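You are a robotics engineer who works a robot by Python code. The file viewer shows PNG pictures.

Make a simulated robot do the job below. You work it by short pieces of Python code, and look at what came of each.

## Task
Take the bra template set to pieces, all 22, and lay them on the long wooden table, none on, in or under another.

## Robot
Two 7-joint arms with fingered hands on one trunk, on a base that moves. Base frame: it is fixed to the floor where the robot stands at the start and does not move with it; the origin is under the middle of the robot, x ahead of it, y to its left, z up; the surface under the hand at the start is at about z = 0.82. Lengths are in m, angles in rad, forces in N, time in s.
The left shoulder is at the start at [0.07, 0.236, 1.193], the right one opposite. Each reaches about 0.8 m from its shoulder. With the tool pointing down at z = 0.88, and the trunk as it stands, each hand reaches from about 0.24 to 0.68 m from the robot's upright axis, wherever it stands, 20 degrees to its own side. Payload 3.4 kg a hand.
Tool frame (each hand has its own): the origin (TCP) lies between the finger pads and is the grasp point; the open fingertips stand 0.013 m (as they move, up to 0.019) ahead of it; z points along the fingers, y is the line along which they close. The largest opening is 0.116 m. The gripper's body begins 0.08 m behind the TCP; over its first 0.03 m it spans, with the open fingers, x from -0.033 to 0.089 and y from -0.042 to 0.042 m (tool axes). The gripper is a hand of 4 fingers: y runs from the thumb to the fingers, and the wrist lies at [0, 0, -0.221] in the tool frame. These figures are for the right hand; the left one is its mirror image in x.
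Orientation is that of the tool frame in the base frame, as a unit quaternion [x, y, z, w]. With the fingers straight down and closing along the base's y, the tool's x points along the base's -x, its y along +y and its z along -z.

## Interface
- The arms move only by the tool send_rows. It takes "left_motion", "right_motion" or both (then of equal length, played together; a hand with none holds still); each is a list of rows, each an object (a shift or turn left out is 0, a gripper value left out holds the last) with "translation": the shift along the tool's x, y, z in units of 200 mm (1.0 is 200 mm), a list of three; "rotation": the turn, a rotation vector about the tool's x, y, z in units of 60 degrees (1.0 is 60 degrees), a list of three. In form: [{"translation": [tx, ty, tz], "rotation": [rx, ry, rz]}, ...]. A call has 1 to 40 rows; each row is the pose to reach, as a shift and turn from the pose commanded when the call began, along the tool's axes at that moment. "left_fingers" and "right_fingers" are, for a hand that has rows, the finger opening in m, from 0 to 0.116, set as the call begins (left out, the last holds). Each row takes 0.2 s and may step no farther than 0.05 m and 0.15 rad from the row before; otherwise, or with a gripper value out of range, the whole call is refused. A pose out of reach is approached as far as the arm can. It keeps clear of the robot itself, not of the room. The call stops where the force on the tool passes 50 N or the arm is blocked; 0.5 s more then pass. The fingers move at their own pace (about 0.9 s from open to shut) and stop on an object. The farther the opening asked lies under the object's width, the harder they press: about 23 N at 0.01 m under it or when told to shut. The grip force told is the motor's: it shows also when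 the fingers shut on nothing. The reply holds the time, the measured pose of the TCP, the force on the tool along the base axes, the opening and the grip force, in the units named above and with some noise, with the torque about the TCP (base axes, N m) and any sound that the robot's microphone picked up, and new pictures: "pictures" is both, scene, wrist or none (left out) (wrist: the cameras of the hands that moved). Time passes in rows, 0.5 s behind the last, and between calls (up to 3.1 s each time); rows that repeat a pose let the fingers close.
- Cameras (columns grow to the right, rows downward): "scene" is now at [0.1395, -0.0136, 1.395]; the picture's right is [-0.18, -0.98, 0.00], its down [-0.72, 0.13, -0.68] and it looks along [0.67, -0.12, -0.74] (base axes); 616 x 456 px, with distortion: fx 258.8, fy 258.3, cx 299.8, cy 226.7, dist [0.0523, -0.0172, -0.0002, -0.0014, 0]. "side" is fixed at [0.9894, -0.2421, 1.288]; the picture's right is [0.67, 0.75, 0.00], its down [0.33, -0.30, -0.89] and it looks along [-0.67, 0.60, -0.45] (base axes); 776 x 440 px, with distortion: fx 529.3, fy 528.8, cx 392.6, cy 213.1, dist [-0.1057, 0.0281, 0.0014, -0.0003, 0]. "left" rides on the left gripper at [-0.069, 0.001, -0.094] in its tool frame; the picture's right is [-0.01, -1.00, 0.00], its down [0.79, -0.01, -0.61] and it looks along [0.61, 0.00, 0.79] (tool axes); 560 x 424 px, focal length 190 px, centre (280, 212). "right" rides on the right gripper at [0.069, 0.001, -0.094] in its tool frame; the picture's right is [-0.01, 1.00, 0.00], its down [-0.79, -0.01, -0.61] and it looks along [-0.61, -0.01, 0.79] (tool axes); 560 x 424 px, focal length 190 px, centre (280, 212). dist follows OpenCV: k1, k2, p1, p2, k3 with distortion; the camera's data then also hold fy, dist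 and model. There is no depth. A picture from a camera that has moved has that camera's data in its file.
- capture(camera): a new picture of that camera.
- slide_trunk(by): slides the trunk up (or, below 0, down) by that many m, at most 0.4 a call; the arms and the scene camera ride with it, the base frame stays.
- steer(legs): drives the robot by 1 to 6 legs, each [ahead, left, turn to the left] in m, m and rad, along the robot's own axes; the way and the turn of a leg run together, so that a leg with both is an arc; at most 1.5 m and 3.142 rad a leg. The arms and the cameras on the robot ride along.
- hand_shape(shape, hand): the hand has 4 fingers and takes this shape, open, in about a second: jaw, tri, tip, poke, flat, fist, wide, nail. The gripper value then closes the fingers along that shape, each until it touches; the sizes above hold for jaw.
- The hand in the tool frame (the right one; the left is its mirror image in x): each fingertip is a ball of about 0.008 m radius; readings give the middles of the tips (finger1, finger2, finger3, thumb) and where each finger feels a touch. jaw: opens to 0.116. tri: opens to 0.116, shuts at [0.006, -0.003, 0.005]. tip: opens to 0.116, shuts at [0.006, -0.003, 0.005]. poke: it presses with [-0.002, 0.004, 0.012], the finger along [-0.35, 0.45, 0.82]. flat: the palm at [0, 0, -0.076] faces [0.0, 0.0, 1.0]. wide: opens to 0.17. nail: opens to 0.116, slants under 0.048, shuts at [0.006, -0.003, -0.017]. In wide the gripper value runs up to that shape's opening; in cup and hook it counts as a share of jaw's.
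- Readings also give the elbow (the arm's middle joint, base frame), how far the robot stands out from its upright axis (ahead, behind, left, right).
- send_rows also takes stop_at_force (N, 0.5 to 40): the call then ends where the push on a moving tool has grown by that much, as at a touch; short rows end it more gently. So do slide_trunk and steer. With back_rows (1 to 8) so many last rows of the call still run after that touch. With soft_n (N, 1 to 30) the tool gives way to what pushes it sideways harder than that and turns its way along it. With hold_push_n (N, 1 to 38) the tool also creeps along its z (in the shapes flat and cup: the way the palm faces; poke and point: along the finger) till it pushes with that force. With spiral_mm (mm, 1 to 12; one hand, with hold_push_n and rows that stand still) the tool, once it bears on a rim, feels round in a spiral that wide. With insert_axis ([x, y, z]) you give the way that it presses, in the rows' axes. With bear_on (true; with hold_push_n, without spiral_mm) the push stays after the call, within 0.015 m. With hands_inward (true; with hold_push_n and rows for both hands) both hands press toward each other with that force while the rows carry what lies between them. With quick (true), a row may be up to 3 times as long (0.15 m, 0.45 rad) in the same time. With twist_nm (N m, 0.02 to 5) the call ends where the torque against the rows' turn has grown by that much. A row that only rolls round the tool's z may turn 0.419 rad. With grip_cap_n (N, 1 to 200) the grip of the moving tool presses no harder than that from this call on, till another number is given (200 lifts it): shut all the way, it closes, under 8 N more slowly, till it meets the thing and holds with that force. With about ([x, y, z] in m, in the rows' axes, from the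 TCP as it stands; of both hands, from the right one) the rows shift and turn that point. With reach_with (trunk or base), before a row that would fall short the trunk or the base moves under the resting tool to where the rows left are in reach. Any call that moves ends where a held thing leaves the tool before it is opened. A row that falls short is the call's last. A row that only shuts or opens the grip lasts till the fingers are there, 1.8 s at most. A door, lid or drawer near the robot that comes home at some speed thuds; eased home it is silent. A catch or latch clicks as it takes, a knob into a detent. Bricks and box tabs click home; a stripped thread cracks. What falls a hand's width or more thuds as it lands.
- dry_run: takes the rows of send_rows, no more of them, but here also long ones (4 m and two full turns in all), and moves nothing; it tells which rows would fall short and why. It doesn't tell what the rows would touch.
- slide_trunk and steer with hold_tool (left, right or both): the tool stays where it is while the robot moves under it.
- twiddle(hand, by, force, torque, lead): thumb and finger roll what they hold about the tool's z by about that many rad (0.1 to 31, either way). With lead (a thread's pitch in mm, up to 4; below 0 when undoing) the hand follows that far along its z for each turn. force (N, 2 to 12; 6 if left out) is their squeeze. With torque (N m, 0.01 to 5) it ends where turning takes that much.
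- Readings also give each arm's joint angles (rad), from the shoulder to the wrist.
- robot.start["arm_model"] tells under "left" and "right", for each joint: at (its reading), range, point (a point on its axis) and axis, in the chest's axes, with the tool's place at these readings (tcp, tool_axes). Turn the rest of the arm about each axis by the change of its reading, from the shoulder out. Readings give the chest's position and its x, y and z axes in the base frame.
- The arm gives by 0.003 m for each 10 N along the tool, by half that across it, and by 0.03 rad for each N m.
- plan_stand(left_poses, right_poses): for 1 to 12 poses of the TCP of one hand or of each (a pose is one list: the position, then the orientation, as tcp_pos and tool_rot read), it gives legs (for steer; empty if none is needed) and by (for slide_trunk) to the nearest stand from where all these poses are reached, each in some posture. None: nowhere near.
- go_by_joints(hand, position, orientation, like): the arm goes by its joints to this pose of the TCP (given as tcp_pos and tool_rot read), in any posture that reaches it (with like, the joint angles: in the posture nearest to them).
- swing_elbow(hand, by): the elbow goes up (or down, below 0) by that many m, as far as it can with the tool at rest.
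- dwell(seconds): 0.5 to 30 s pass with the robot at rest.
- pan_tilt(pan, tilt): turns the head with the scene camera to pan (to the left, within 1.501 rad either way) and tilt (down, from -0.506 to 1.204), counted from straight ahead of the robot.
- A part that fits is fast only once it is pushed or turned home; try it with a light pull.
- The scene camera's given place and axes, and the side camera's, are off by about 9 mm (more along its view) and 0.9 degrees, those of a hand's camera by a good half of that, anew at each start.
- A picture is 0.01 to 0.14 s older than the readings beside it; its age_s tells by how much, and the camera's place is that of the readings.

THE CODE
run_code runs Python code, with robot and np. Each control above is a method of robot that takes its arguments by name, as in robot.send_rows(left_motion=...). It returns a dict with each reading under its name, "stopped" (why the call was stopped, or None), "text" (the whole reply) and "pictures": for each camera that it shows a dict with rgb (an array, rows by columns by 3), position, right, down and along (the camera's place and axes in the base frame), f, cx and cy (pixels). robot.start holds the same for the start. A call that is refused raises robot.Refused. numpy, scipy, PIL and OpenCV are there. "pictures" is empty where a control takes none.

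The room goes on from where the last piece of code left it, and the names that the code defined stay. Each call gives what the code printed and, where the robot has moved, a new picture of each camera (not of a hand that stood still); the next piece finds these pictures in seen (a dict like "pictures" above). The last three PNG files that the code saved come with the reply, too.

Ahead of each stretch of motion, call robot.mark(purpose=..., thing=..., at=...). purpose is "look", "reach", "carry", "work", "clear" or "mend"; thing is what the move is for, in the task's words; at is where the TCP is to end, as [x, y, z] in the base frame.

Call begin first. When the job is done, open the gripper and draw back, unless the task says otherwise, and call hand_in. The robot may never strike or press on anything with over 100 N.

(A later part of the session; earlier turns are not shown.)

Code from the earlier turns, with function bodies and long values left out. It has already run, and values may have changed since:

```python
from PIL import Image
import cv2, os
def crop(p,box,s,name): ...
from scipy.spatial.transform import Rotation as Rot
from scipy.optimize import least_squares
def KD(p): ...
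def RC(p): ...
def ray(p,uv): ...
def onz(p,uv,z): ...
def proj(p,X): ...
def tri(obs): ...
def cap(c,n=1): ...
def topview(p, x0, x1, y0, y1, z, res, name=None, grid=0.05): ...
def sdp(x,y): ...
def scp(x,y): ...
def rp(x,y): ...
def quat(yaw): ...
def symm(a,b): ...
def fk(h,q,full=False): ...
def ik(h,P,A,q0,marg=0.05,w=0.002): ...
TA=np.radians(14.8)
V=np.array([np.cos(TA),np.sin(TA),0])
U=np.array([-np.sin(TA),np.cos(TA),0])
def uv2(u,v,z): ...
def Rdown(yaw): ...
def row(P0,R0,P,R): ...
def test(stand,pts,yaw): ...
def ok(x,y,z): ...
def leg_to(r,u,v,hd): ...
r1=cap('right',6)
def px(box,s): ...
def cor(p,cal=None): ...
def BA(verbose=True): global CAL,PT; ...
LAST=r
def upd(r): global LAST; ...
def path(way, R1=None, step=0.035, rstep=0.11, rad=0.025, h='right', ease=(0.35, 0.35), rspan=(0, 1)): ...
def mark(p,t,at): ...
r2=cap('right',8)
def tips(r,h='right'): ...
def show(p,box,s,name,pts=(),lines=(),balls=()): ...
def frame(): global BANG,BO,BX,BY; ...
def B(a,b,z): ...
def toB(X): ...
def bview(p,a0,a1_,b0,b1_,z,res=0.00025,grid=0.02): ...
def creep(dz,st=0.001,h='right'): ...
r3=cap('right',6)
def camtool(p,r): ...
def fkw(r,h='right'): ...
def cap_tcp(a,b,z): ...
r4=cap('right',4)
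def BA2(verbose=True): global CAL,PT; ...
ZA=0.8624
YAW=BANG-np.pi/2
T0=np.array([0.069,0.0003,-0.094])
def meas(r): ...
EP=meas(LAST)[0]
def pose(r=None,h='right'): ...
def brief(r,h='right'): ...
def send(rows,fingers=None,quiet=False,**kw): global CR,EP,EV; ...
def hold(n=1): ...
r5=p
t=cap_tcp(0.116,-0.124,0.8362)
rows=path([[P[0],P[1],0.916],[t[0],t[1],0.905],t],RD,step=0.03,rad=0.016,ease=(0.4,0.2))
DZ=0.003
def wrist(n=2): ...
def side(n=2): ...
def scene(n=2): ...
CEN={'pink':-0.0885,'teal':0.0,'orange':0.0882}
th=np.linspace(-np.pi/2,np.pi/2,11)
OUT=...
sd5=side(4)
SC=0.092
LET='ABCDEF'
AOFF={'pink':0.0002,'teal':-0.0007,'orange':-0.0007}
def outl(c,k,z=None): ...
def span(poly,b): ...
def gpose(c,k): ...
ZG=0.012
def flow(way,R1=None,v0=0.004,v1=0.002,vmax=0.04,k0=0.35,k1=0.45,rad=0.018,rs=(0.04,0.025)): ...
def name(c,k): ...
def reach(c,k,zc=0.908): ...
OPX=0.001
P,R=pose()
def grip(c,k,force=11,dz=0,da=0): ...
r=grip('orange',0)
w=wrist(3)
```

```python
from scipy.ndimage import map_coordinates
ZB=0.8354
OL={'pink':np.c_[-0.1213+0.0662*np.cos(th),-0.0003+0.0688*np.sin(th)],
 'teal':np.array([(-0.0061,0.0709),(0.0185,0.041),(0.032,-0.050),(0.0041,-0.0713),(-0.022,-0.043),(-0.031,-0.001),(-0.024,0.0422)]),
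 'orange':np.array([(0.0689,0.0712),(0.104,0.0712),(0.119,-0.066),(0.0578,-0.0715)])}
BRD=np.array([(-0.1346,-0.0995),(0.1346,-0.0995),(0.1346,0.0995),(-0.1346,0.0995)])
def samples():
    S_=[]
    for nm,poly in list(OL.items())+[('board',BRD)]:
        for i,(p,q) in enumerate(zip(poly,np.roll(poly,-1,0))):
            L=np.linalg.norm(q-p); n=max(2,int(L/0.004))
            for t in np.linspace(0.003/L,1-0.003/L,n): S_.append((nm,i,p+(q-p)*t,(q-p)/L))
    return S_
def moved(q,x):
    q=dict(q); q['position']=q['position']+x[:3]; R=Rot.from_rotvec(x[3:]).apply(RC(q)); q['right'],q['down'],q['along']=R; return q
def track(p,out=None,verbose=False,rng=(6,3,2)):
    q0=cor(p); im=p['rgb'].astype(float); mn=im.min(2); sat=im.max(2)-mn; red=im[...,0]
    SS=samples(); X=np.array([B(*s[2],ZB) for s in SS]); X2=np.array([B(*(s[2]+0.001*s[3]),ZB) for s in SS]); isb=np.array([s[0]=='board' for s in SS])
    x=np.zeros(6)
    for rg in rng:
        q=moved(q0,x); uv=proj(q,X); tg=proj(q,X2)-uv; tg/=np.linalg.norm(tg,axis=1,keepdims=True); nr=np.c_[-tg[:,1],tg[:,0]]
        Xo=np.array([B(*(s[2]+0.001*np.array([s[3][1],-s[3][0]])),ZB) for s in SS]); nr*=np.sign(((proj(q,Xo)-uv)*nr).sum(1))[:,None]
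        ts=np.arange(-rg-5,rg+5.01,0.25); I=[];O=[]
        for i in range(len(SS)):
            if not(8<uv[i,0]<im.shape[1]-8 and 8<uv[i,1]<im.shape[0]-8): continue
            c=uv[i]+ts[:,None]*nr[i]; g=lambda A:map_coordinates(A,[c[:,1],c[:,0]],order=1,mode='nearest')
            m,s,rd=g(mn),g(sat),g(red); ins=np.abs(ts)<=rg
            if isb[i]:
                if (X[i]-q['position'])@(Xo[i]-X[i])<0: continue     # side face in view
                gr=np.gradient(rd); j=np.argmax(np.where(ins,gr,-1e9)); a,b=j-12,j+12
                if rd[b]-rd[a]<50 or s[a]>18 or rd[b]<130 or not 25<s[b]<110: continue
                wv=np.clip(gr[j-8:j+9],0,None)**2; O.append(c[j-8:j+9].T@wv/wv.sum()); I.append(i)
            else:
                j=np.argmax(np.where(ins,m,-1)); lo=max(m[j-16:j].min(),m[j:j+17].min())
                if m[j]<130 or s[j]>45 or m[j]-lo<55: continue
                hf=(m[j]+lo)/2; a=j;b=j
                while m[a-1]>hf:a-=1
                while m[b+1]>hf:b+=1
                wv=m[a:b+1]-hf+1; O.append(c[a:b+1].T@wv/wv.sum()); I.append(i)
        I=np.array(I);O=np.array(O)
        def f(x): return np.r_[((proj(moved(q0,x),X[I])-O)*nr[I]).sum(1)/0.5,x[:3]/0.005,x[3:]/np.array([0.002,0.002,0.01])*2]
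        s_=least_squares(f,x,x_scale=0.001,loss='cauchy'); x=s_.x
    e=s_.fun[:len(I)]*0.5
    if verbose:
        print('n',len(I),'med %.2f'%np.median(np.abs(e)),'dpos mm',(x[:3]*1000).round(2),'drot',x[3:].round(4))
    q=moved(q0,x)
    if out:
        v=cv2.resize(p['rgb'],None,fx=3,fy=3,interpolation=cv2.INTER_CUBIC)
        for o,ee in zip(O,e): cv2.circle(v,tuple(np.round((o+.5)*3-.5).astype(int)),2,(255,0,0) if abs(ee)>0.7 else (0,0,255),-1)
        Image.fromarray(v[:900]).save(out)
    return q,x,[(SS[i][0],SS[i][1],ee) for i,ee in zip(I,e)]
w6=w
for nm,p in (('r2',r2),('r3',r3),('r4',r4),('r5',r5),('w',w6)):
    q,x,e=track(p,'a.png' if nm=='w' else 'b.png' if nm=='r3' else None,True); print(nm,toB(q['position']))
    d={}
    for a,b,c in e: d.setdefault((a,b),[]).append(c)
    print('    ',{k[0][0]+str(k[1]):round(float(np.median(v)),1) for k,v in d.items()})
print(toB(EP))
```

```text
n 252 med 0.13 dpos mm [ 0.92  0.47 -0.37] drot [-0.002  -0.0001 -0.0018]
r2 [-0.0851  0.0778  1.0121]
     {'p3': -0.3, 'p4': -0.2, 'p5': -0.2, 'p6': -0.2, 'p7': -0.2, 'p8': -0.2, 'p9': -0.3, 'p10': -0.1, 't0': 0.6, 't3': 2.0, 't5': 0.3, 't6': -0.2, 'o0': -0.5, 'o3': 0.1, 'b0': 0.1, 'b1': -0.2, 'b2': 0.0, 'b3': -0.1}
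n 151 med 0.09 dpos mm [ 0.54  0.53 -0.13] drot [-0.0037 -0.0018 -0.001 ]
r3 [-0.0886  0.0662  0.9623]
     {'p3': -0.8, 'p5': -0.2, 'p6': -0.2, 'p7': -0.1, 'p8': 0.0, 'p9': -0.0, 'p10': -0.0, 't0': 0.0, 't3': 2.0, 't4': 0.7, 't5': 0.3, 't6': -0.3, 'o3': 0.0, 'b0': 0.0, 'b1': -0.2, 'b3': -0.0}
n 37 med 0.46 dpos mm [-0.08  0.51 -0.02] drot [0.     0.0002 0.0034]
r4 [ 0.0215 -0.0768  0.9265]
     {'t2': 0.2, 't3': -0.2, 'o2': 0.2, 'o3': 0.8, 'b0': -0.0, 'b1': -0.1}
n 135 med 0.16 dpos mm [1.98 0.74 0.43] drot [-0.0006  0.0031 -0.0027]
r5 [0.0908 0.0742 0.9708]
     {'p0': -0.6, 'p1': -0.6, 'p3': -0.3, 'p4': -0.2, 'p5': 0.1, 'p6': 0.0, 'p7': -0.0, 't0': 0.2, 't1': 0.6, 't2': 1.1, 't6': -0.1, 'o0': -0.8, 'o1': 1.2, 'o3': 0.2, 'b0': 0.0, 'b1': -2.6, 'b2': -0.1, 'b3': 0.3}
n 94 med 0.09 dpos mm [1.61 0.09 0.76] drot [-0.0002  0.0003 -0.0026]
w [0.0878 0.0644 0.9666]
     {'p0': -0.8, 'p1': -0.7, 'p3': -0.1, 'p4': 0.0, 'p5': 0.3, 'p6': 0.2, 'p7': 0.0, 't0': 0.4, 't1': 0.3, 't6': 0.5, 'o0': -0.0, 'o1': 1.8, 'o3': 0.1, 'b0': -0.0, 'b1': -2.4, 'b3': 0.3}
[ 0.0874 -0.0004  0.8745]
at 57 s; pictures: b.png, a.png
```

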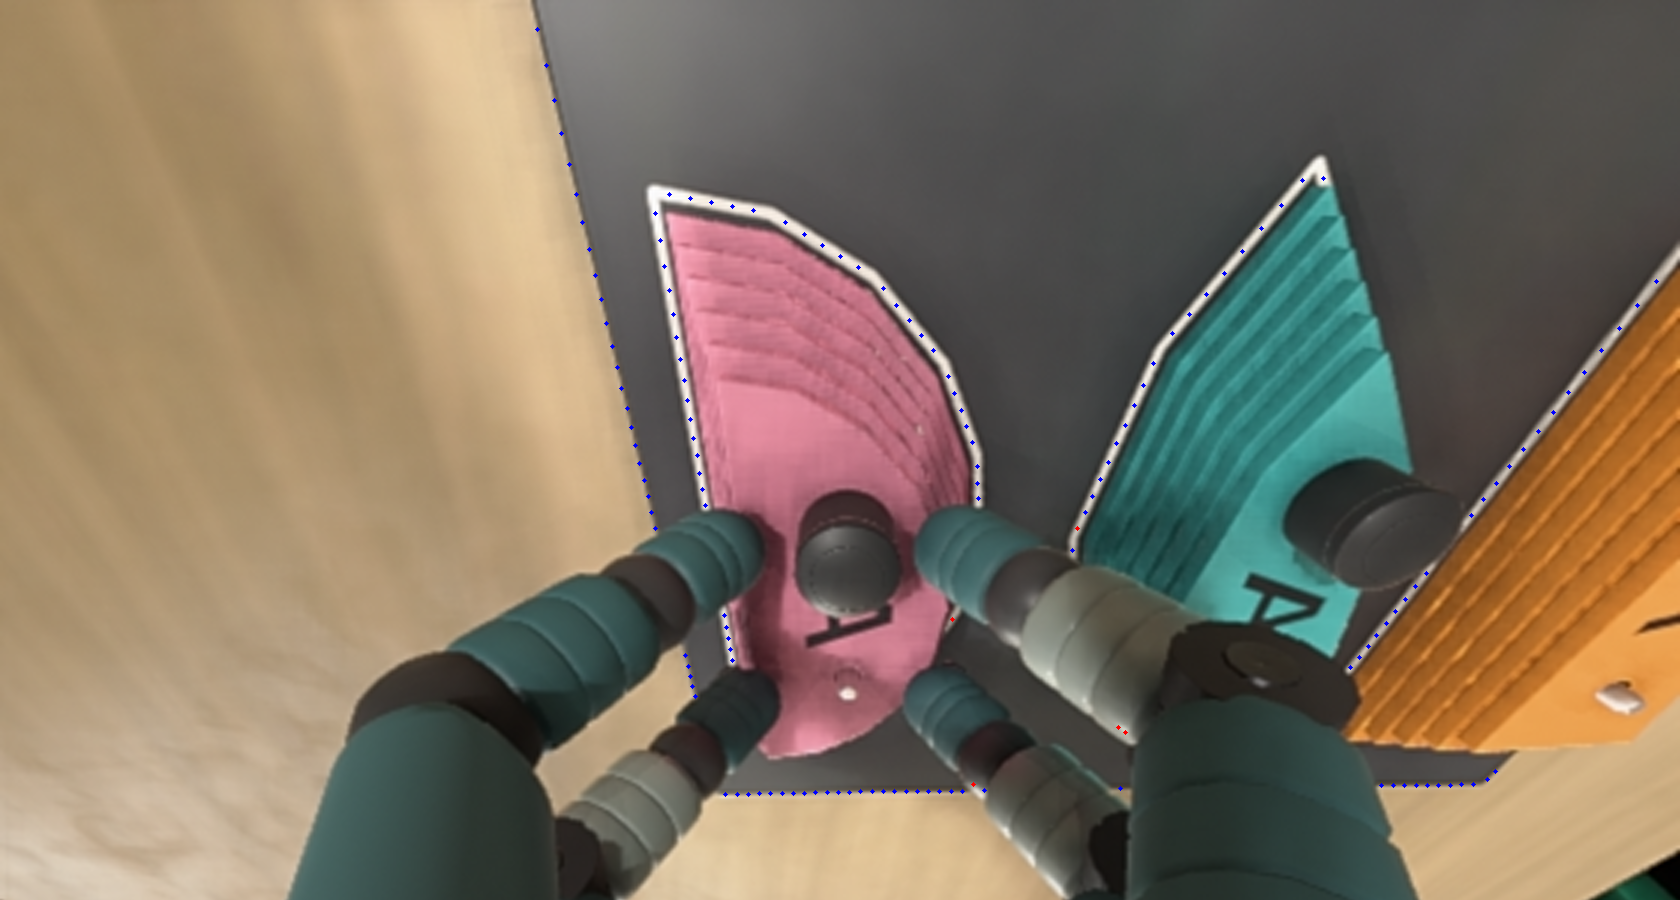

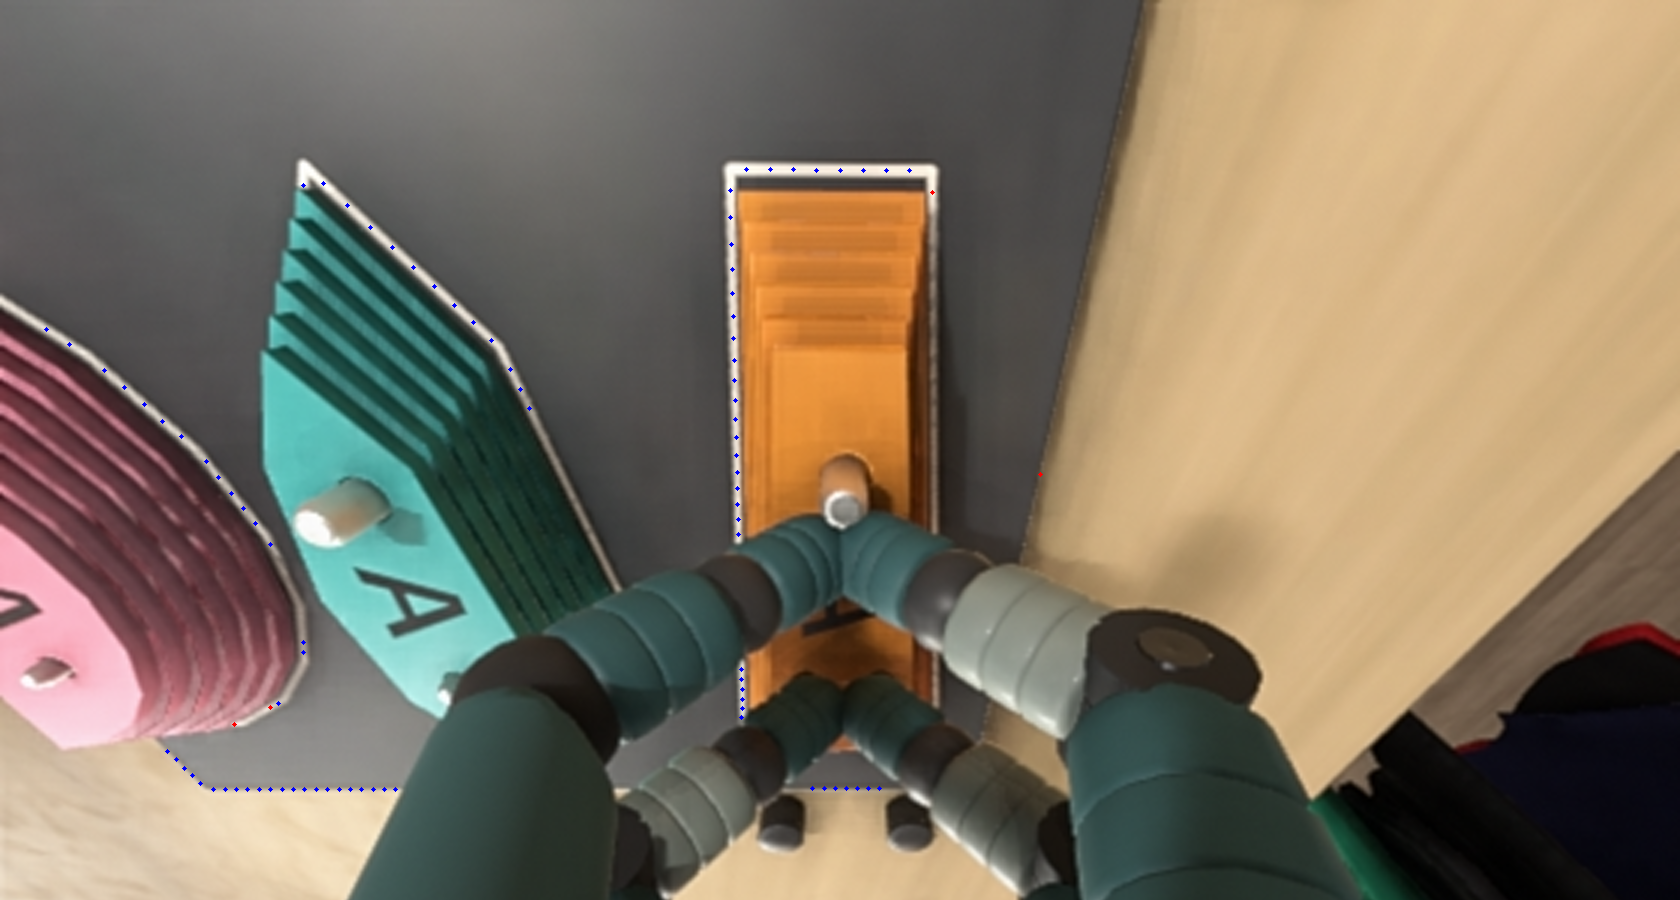

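```python
def detect(p,q,rg=3):
    im=p['rgb'].astype(float); mn=im.min(2); sat=im.max(2)-mn; red=im[...,0]
    SS=samples(); X=np.array([B(*s[2],ZB) for s in SS]); X2=np.array([B(*(s[2]+0.001*s[3]),ZB) for s in SS]); Xo=np.array([B(*(s[2]+0.001*np.array([s[3][1],-s[3][0]])),ZB) for s in SS])
    uv=proj(q,X); tg=proj(q,X2)-uv; tg/=np.linalg.norm(tg,axis=1,keepdims=True); nr=np.c_[-tg[:,1],tg[:,0]]; nr*=np.sign(((proj(q,Xo)-uv)*nr).sum(1))[:,None]
    ts=np.arange(-rg-5,rg+5.01,0.25); ins=np.abs(ts)<=rg; out=[]
    for i,s_ in enumerate(SS):
        if not(8<uv[i,0]<im.shape[1]-8 and 8<uv[i,1]<im.shape[0]-8): continue
        c=uv[i]+ts[:,None]*nr[i]; g=lambda A:map_coordinates(A,[c[:,1],c[:,0]],order=1,mode='nearest'); m,s,rd=g(mn),g(sat),g(red)
        if s_[0]=='board':
            if (q['position']-X[i])@(Xo[i]-X[i])>0: continue
            gr=np.gradient(rd); j=np.argmax(np.where(ins,gr,-1e9)); a,b=j-12,j+12
            if rd[b]-rd[a]<35 or s[a]>18 or rd[b]<100 or not 25<s[b]<110: continue
            wv=np.clip(gr[j-8:j+9],0,None)**2; o=c[j-8:j+9].T@wv/wv.sum()
        else:
            j=np.argmax(np.where(ins,m,-1)); lo=max(m[j-16:j].min(),m[j:j+17].min())
            if m[j]<110 or s[j]>45 or m[j]-lo<45: continue
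            hf=(m[j]+lo)/2; a=j;b=j
            while m[a-1]>hf:a-=1
            while m[b+1]>hf:b+=1
            wv=m[a:b+1]-hf+1; o=c[a:b+1].T@wv/wv.sum()
        out.append((s_[0],s_[1],o,i))
    return out,X,nr
def joint(pics):
    global BRD
    polys=dict(OL,board=BRD); names=list(polys); v0=np.concatenate([polys[n].ravel() for n in names]); off=np.cumsum([0]+[polys[n].size for n in names])
    Q=[cor(p) for p in pics]; xs=[track(p)[1] for p in pics]; Ds=[detect(p,moved(q,x),4)[0] for p,q,x in zip(pics,Q,xs)]
    idx=[(np.array([off[names.index(d[0])]//2+d[1] for d in D]),np.array([off[names.index(d[0])]//2+(d[1]+1)%len(polys[d[0]]) for d in D]),np.array([d[2] for d in D])) for D in Ds]
    nv=len(v0)
    def f(x):
        Vv=x[:nv].reshape(-1,2); res=[(x[:nv]-v0)/0.0015]
        for k,(q,(i0,i1,O)) in enumerate(zip(Q,idx)):
            y=x[nv+6*k:nv+6*k+6]; qq=moved(q,y); G=onz(qq,O,ZB); g=toB(G)[:,:2]; t=Vv[i1]-Vv[i0]; t/=np.linalg.norm(t,axis=1,keepdims=True)
            e=(g-Vv[i0])[:,0]*t[:,1]-(g-Vv[i0])[:,1]*t[:,0]; dep=(G-qq['position'])@qq['along']
            res+=[e/(dep/189.5*0.5),y[:3]/0.0006,y[3:]/0.001]
        return np.concatenate(res)
    s=least_squares(f,np.r_[v0,np.concatenate(xs)],x_scale=0.001,loss='soft_l1')
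    for n,a,b in zip(names,off,off[1:]):
        if n=='board': BRD=s.x[a:b].reshape(-1,2)
        else: OL[n]=s.x[a:b].reshape(-1,2)
    for k,q in enumerate(Q): y=s.x[nv+6*k:nv+6*k+6]; print(toB(moved(q,y)['position']),(y*1000).round(1),len(idx[k][0]))
    print('median resid',np.median(np.abs(s.fun)))
def track(p,out=None,verbose=False,rng=(6,3,2)):
    q0=cor(p); x=np.zeros(6)
    for rg in rng:
        D,X,nr=detect(p,moved(q0,x),rg); I=np.array([d[3] for d in D]); O=np.array([d[2] for d in D])
        f=lambda x: np.r_[((proj(moved(q0,x),X[I])-O)*nr[I]).sum(1)/0.5,x[:3]/0.005,x[3:]/np.array([0.001,0.001,0.005])]
        s_=least_squares(f,x,x_scale=0.001,loss='cauchy'); x=s_.x
    e=s_.fun[:len(I)]*0.5
    if verbose: print('n',len(I),'med %.2f'%np.median(np.abs(e)),'dpos mm',(x[:3]*1000).round(2),'drot',x[3:].round(4))
    return moved(q0,x),x,[(d[0],d[1],ee) for d,ee in zip(D,e)]
for it in range(2): joint([r1,r2,r3,r4,r5,w6])
print(OL,BRD)
for nm,p in (('r2',r2),('r3',r3),('r4',r4),('r5',r5),('w',w6)):
    q,x,e=track(p,None,True); print(nm,toB(q['position']))
    d={}
    for a,b,c in e: d.setdefault((a,b),[]).append(c)
    print('    ',{k[0][0]+str(k[1]):round(float(np.median(v)),1) for k,v in d.items() if len(v)>2})
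```

```text
[-0.1606  0.1303  1.1706] [-0.5 -0.3  0.2  1.3  0.1  0.3] 227
[-0.0856  0.0774  1.0117] [ 0.6 -0.1 -0.7 -0.5 -0.1  0.2] 256
[-0.0889  0.0662  0.9621] [ 0.2  0.5 -0.4 -4.1 -1.4  0.3] 155
[ 0.0209 -0.0768  0.9268] [-0.6  0.3  0.3  0.2 -0.3  0.9] 61
[0.0897 0.0747 0.9704] [ 0.8  0.7 -0.  -1.6  1.1 -0.9] 155
[0.0869 0.0646 0.9656] [ 0.6 -0.1 -0.3 -2.8 -0.1 -1.3] 129
median resid 0.17016530838666807
[-0.1607  0.1303  1.1706] [-0.6 -0.4  0.2  1.1  0.2  0.3] 226
[-0.0857  0.0774  1.0117] [ 0.5 -0.1 -0.8 -0.8 -0.1  0.3] 253
[-0.089   0.0662  0.9621] [ 0.1  0.4 -0.4 -4.3 -1.4  0.3] 156
[ 0.0208 -0.0769  0.9267] [-0.7  0.1  0.2  0.2 -0.4  0.9] 62
[0.0896 0.0746 0.9704] [ 0.7  0.6  0.  -1.4  1.1 -0.9] 155
[0.0867 0.0647 0.9655] [ 0.5 -0.1 -0.3 -3.1 -0.2 -1.1] 128
median resid 0.15633014194049766
{'pink': array([[-0.1216, -0.0694],
       [-0.1008, -0.0661],
       [-0.082 , -0.0557],
       [-0.0683, -0.0414],
       [-0.0586, -0.0219],
       [-0.0555, -0.001 ],
       [-0.0586,  0.0206],
       [-0.0679,  0.04  ],
       [-0.0825,  0.0552],
       [-0.1012,  0.0651],
       [-0.1218,  0.0685]]), 'teal': array([[-0.0067,  0.0709],
       [ 0.0177,  0.0419],
       [ 0.0336, -0.0501],
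       [ 0.0033, -0.071 ],
       [-0.0223, -0.0439],
       [-0.0322, -0.0003],
       [-0.0244,  0.0422]]), 'orange': array([[ 0.0678,  0.071 ],
       [ 0.1038,  0.0711],
       [ 0.1163, -0.0669],
       [ 0.057 , -0.0713]])} [[-0.1344 -0.0992]
 [ 0.1343 -0.0991]
 [ 0.1348  0.0999]
 [-0.1353  0.0991]]
n 254 med 0.06 dpos mm [ 0.5  -0.09 -0.77] drot [-0.001   0.      0.0003]
r2 [-0.0857  0.0775  1.0117]
     {'p3': -0.1, 'p4': -0.0, 'p5': -0.0, 'p6': 0.0, 'p7': 0.1, 'p8': 0.0, 'p9': 0.0, 'p10': -0.0, 't0': 0.2, 't5': 0.0, 't6': 0.0, 'o0': 0.0, 'o3': -0.0, 'b0': 0.1, 'b1': 0.5, 'b2': 0.0, 'b3': -0.1}
n 152 med 0.07 dpos mm [ 0.14  0.42 -0.36] drot [-0.0044 -0.0012  0.0001]
r3 [-0.089   0.0662  0.9621]
     {'p5': -0.0, 'p6': -0.0, 'p7': 0.1, 'p8': -0.0, 'p9': 0.0, 'p10': -0.0, 't5': -0.0, 't6': 0.0, 'o3': -0.1, 'b0': 0.1, 'b3': -0.0}
n 62 med 0.22 dpos mm [-0.67  0.11  0.17] drot [ 0.0001 -0.0003  0.0018]
r4 [ 0.0208 -0.0769  0.9267]
     {'t2': -0.1, 't3': -0.1, 'o2': -0.0, 'b0': -0.0, 'b1': 0.1}
n 162 med 0.09 dpos mm [ 0.62  0.75 -0.15] drot [-0.0024  0.0013 -0.0007]
r5 [0.0896 0.0747 0.9702]
     {'p1': -0.0, 'p2': 0.0, 'p4': -0.0, 'p5': 0.0, 'p6': -0.0, 'p7': -0.1, 't0': 0.0, 't1': -0.0, 't2': 0.2, 'o0': 0.0, 'o1': 0.0, 'o3': 0.2, 'b0': 0.1, 'b1': -0.5, 'b2': -0.0, 'b3': 0.1}
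n 135 med 0.07 dpos mm [ 0.48 -0.06 -0.43] drot [-0.0036  0.     -0.0012]
w [0.0867 0.0647 0.9654]
     {'p1': -0.1, 'p2': -0.0, 'p3': 0.1, 'p4': -0.0, 'p5': 0.0, 'p6': -0.0, 't0': 0.0, 't1': 0.2, 'o0': -0.0, 'o1': -0.0, 'o3': 0.1, 'b0': 0.0, 'b1': -0.2, 'b3': 0.1}
at 57 s; pictures: none, as the robot has not moved
```

```python
ZA=0.8610; DZ=0.0044; TC=np.array([0.0662,0.0001,-0.0900]); STEP=0.0426
for c in AOFF: AOFF[c]=0.0
def vis(n=2,verbose=False):
    p=wrist(n); q,x,e=track(p,None,verbose)
    R=Rot.from_rotvec(x[3:])*Rot.from_quat(LAST['right_tool_rot']); y=R.apply([0,1,0])
    p['position']=p['position']+x[:3]
    return q['position']-R.apply(TC),np.arctan2(y[1],y[0])-np.pi/2,p,len(e),np.median(np.abs([a[2] for a in e]))
def zg(wmin): return float(np.interp(wmin,[0.027,0.04],[0.0103,0.0116]))
def gpose(c,k):
    poly=OUT[c]*(1+SC*k); best=None
    for d in np.radians(np.arange(-8,8.1,0.25)):
        q=poly@np.array([[np.cos(d),-np.sin(d)],[np.sin(d),np.cos(d)]])
        s1,s2=span(q,0.019),span(q,-0.019); e=abs(np.mean(s1)-np.mean(s2))
        if best is None or e<best[0]: best=(e,d,np.mean([s1,s2]),s1[1]-s1[0],s2[1]-s2[0])
    e,d,m,w1,w2=best
    return B(CEN[c]+m*np.cos(d),m*np.sin(d),ZA-0.005*k+zg(min(w1,w2))),d,m,w1,w2
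vp,vy,p,n,e=vis(3,True); t=gpose('orange',0)[0]; print(toB(vp),np.degrees(vy-YAW),toB(t),(vp-EP)*1000)
VOFF=vp-EP
P,R=pose(); g=t-VOFF; mark('mend',name('orange',0),g)
r=send(hold(2)+[row(P,R,(P+g)/2,R),row(P,R,g,R)],0.025)
vp,vy,p,n,e=vis(3,True); print('error mm',(toB(vp)-toB(t))*1000)
```

```text
n 128 med 0.07 dpos mm [ 0.49 -0.05 -0.44] drot [-0.0036  0.     -0.0012]
[ 0.0882 -0.0009  0.875 ] 1.156990395953624 [ 0.0878 -0.      0.8713] [ 0.8794 -0.1463  0.4624]
t59.2 est [0.6874 0.2869 0.8711] B [0.0869 0.0006] yaw -63.3 tilt [0.001 0.009] F [-0.8, -0.4, 1.1] w 0.0256 g 0.0 stop None
    right_touch: [-, [-0.0197, 0.0167, 0.0096], -, -]
    meas-pred mm [-0.7  0.   0.7]
n 141 med 0.09 dpos mm [ 0.36  0.13 -0.18] drot [-0.0003 -0.0019 -0.0024]
error mm [-0.0617  0.5347  0.3723]
at 59 s; pictures: scene, right, side
```

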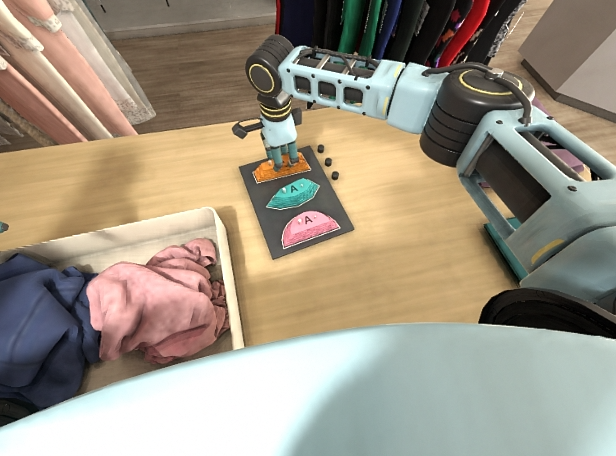

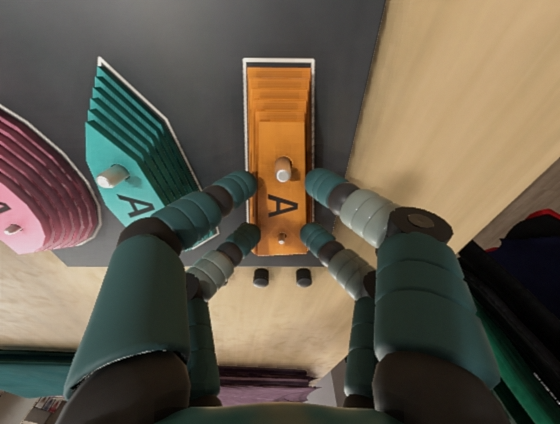

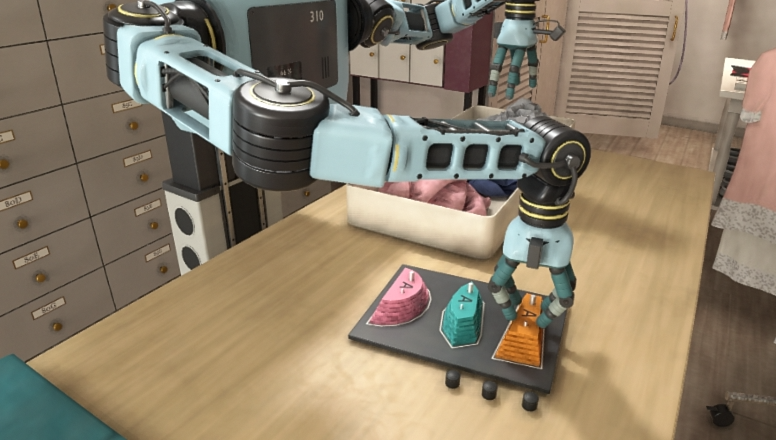

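```python
mark('reach',name('orange',0),EP)
r=send(hold(1),0.0,grip_cap_n=11); print(r['right_fingertips'])
vp,vy,w,n,e=vis(3,True); print('error mm',(toB(vp)-toB(t))*1000)
show(w,(200,90,370,280),5,'a.png',lines=[outl('orange',0)]); show(side(3),(470,250,600,390),7,'b.png');
```

```text
t60.3 est [0.6872 0.287  0.8714] B [0.0868 0.0008] yaw -63.3 tilt [0.001 0.009] F [1.2, 0.3, 1.8] w 0.0125 g 9.8 stop None
    right_mean force: [0.51, -0.09, 2.52]
    right_touch: [[0.0143, 0.0138, 0.0126], [-0.0204, 0.0164, 0.0138], [-0.0227, -0.0168, 0.0129], [0.0136, -0.0122, 0.0138]]
    meas-pred mm [-0.5  0.4  0.9]
[[0.0193, 0.0123, 0.0034], [-0.0191, 0.0135, 0.0053], [-0.0195, -0.0147, 0.0037], [0.0174, -0.0118, 0.004]]
n 121 med 0.09 dpos mm [ 0.36  0.43 -0.18] drot [-0.0004 -0.0018 -0.0023]
error mm [-0.0352  0.9809  0.6589]
at 60 s; pictures: scene, right, side, a.png, b.png
```

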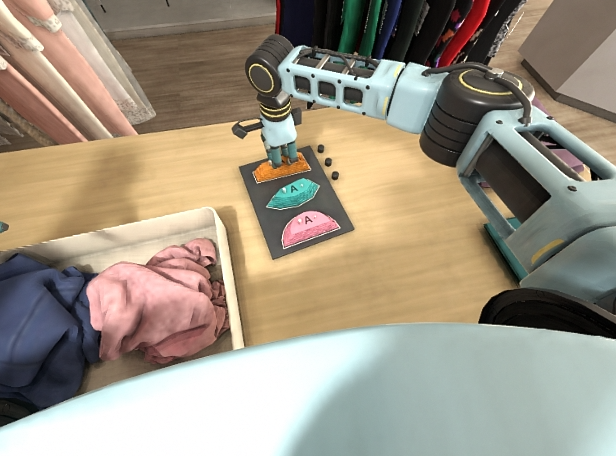

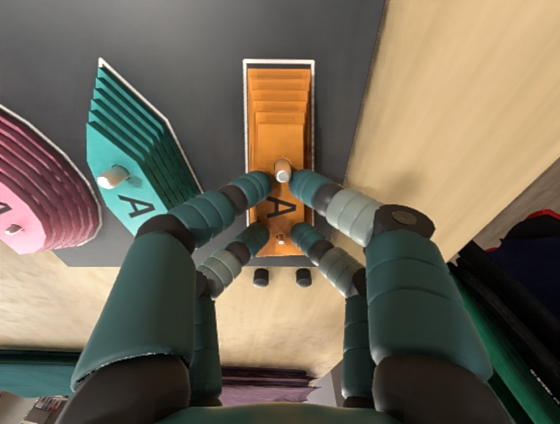

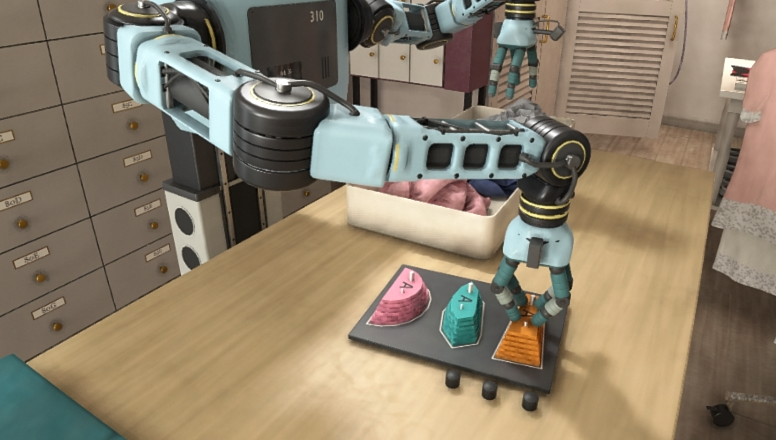

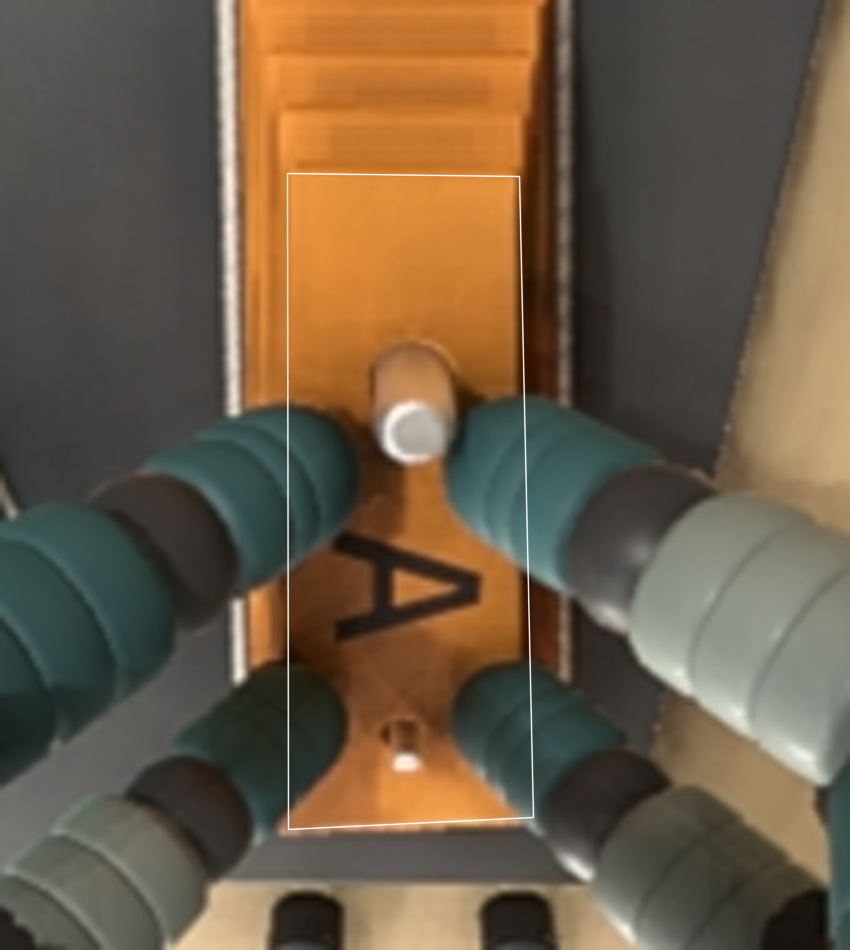

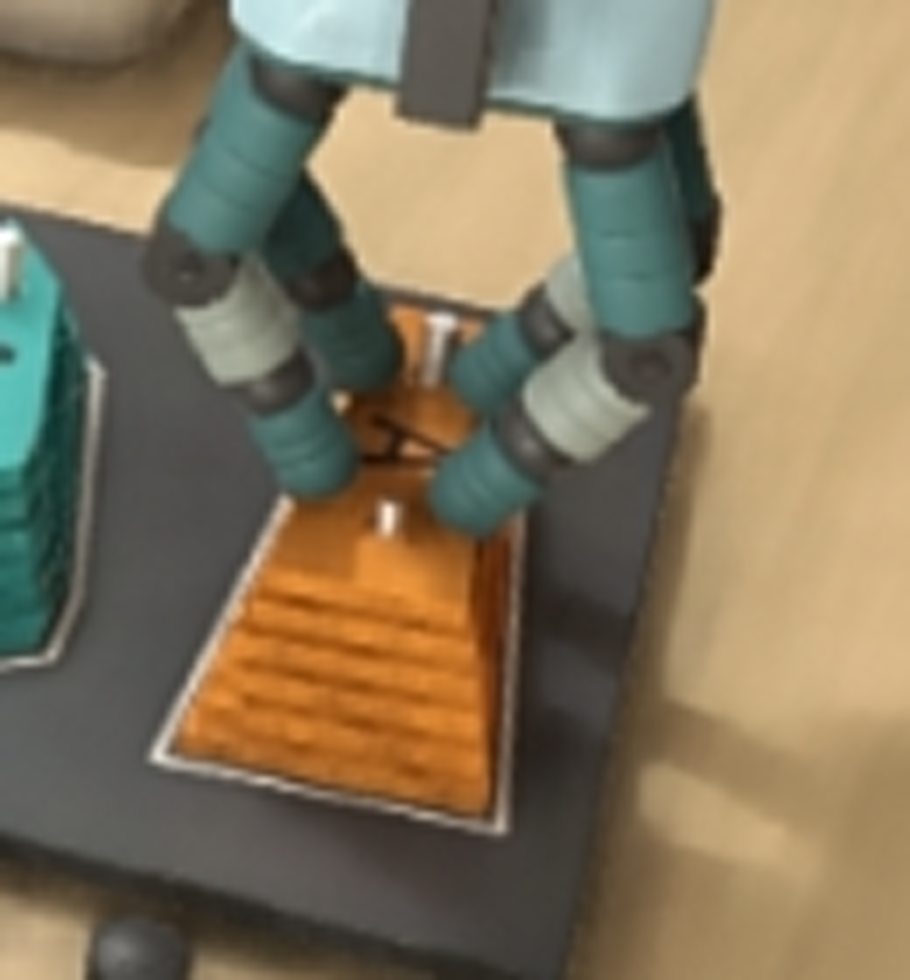

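```python
SLOT={('orange',0):(-0.272,0.752),('orange',1):(-0.272,0.685),('orange',2):(-0.272,0.615),('orange',3):(-0.135,0.615),('orange',4):(-0.135,0.685),('orange',5):(-0.130,0.757)}
def ppose(c,k,zgrip):
    t,d,m,w1,w2=gpose(c,k); u,v=SLOT[(c,k)]
    return uv2(u,v,zgrip+0.005*(k+1)-STEP)+m*(np.cos(d)*V+np.sin(d)*U),Rdown(TA-np.pi/2+d)
ZGRIP=EP[2]
mark('carry',name('orange',0),ppose('orange',0,ZGRIP)[0])
r=send(flow([[EP[0],EP[1],0.905]],v0=0.003,k0=0.4,v1=0.008)); print(r['right_fingertips'])
w=wrist(3); show(w,(200,90,370,280),5,'a.png'); show(side(3),(470,220,600,390),7,'b.png');
```

```text
t61.9 est [0.6875 0.2872 0.9048] B [0.0871 0.0008] yaw -63.3 tilt [0.001 0.009] F [-0.4, -0.1, -0.6] w 0.0125 g 11.0 stop None
    right_touch: [[0.0143, 0.0142, 0.0127], [-0.021, 0.0161, 0.0145], [-0.0236, -0.0178, 0.0136], [0.013, -0.0129, 0.0136]]
    meas-pred mm [ 0.9  0.4 -0.8]
[[0.0193, 0.0123, 0.0034], [-0.0191, 0.0135, 0.0053], [-0.0195, -0.0147, 0.0037], [0.0174, -0.0118, 0.004]]
at 62 s; pictures: scene, right, side, a.png, b.png
```

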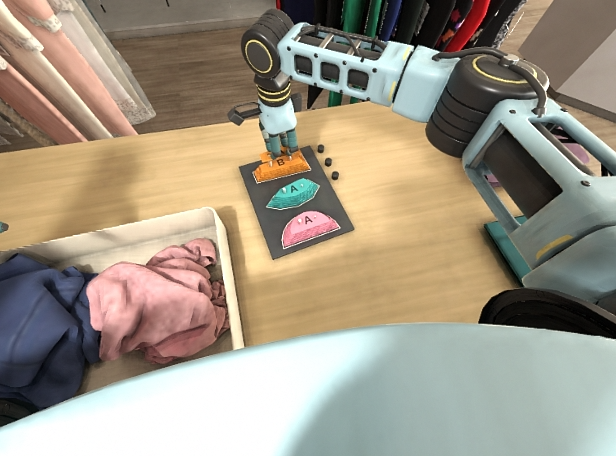

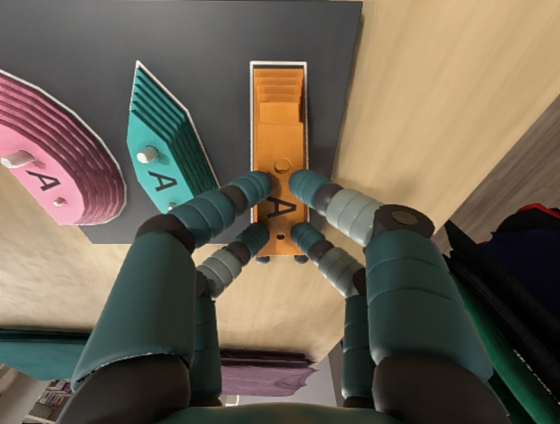

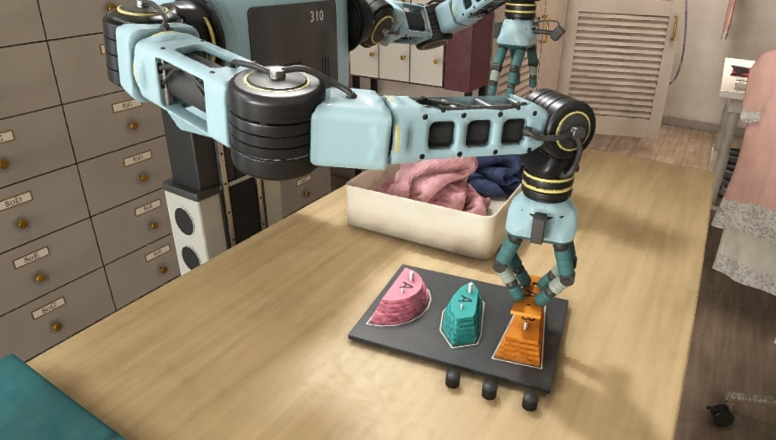

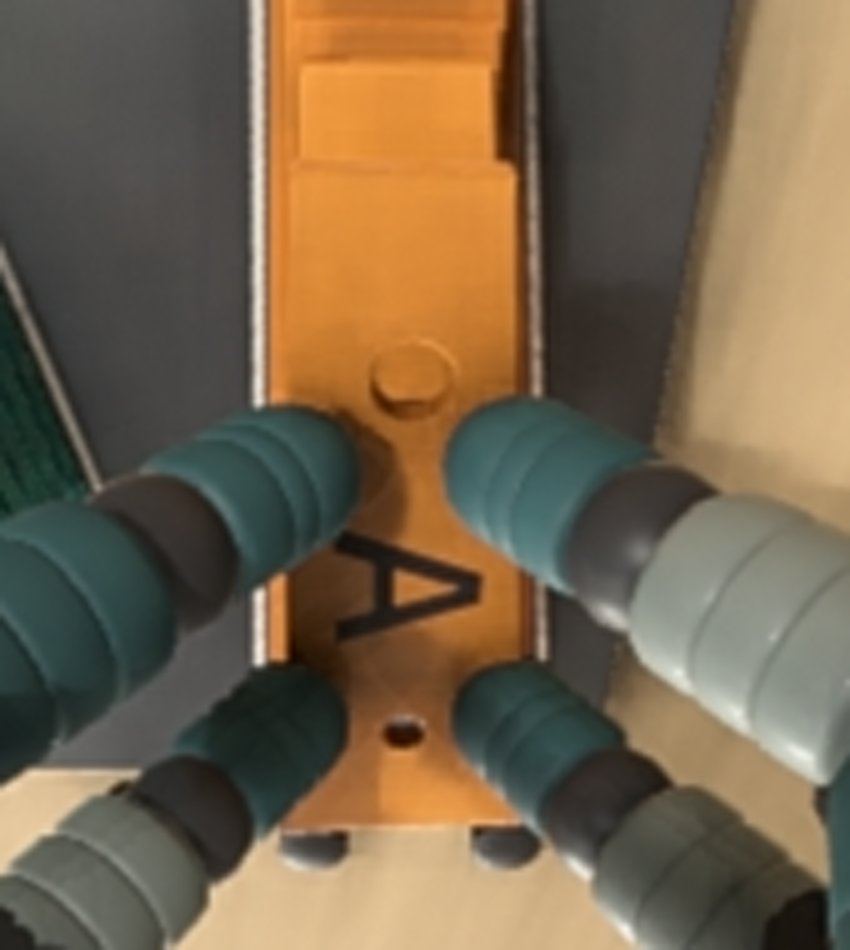

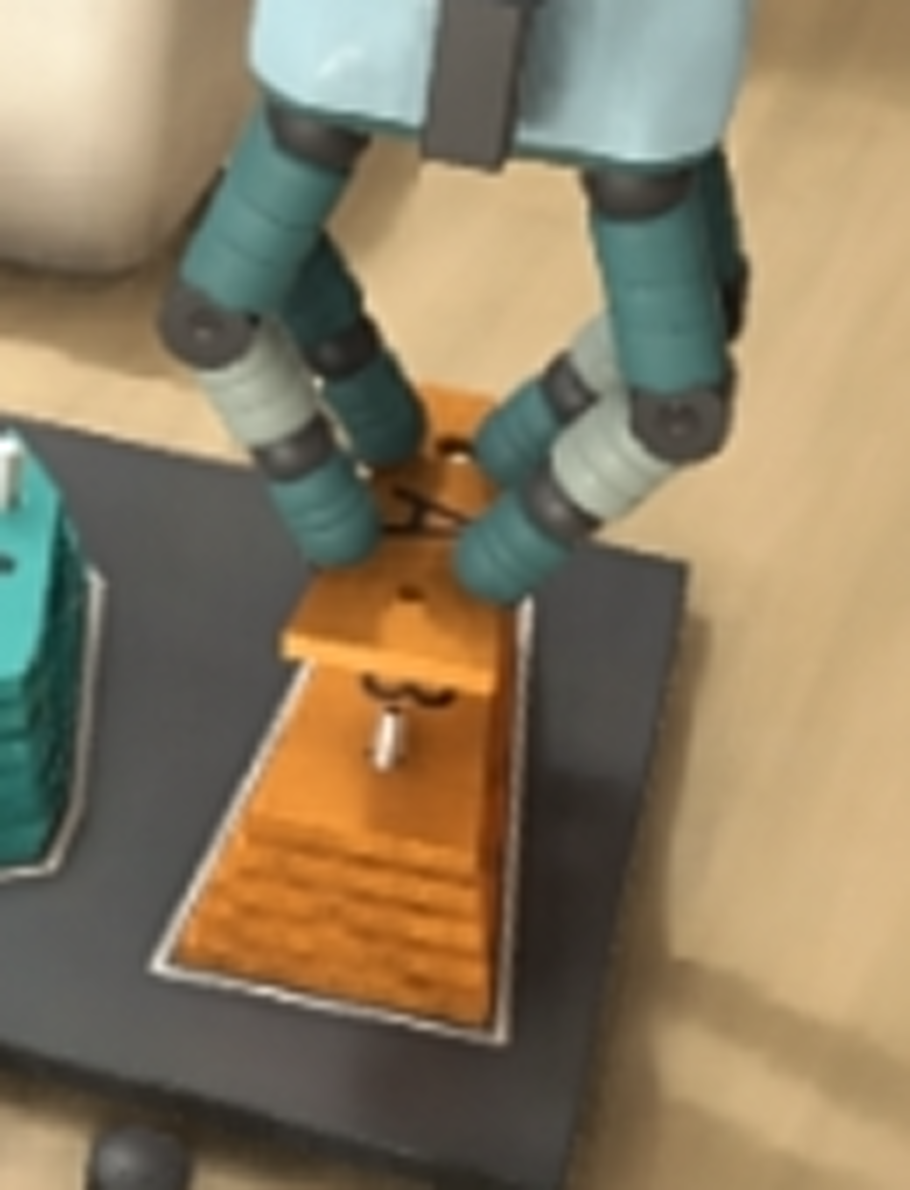

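```python
t,Rp=ppose('orange',0,ZGRIP); mark('carry',name('orange',0),t)
rows=flow([[t[0],t[1],0.895],t+[0,0,0.0025]],Rp,v0=0.012,k0=0.5,v1=0.003,rs=(0.01,0.02)); dr=robot.dry_run(right_motion=rows)['text']; print(len(rows),dr[:100],t); assert 'short' not in dr
r=send(rows)
r=send(creep(-0.006),stop_at_force=2.0)
w=wrist(3); show(w,(130,60,430,300),4,'a.png');
```

```text
16 every row is in reach
right fingertips at the last pose, as now bent (base frame): [[0.802, -0.05, 0 [ 0.7962 -0.071   0.8338]
t65.7 est [ 0.7961 -0.0715  0.836 ] B [ 0.0321 -0.3699] yaw -74.0 tilt [0.002 0.009] F [-0.8, 0.3, 4.0] w 0.0125 g 11.4 stop None
    right_touch: [[0.0141, 0.0147, 0.0132], [-0.0213, 0.0156, 0.0136], [-0.0228, -0.0169, 0.0131], [0.0134, -0.0121, 0.0132]]
    meas-pred mm [-0.1 -0.6 -0.4]
t66.8 est [ 0.7961 -0.072   0.8359] B [ 0.0319 -0.3704] yaw -73.9 tilt [0.002 0.009] F [0.5, 0.1, 2.0] w 0.0125 g 10.8 stop stopped in row 3 (right hand): the force on the tool changed by as much as was asked; the commanded pose now lies on the row's line, as far along as the tool got
    right_touch: [[0.0143, 0.0142, 0.0131], [-0.0213, 0.0164, 0.0135], [-0.0234, -0.0167, 0.0134], [0.0126, -0.0126, 0.0136]]
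    meas-pred mm [ 0.1 -0.5  5.9]
at 67 s; pictures: scene, right, side, a.png
```

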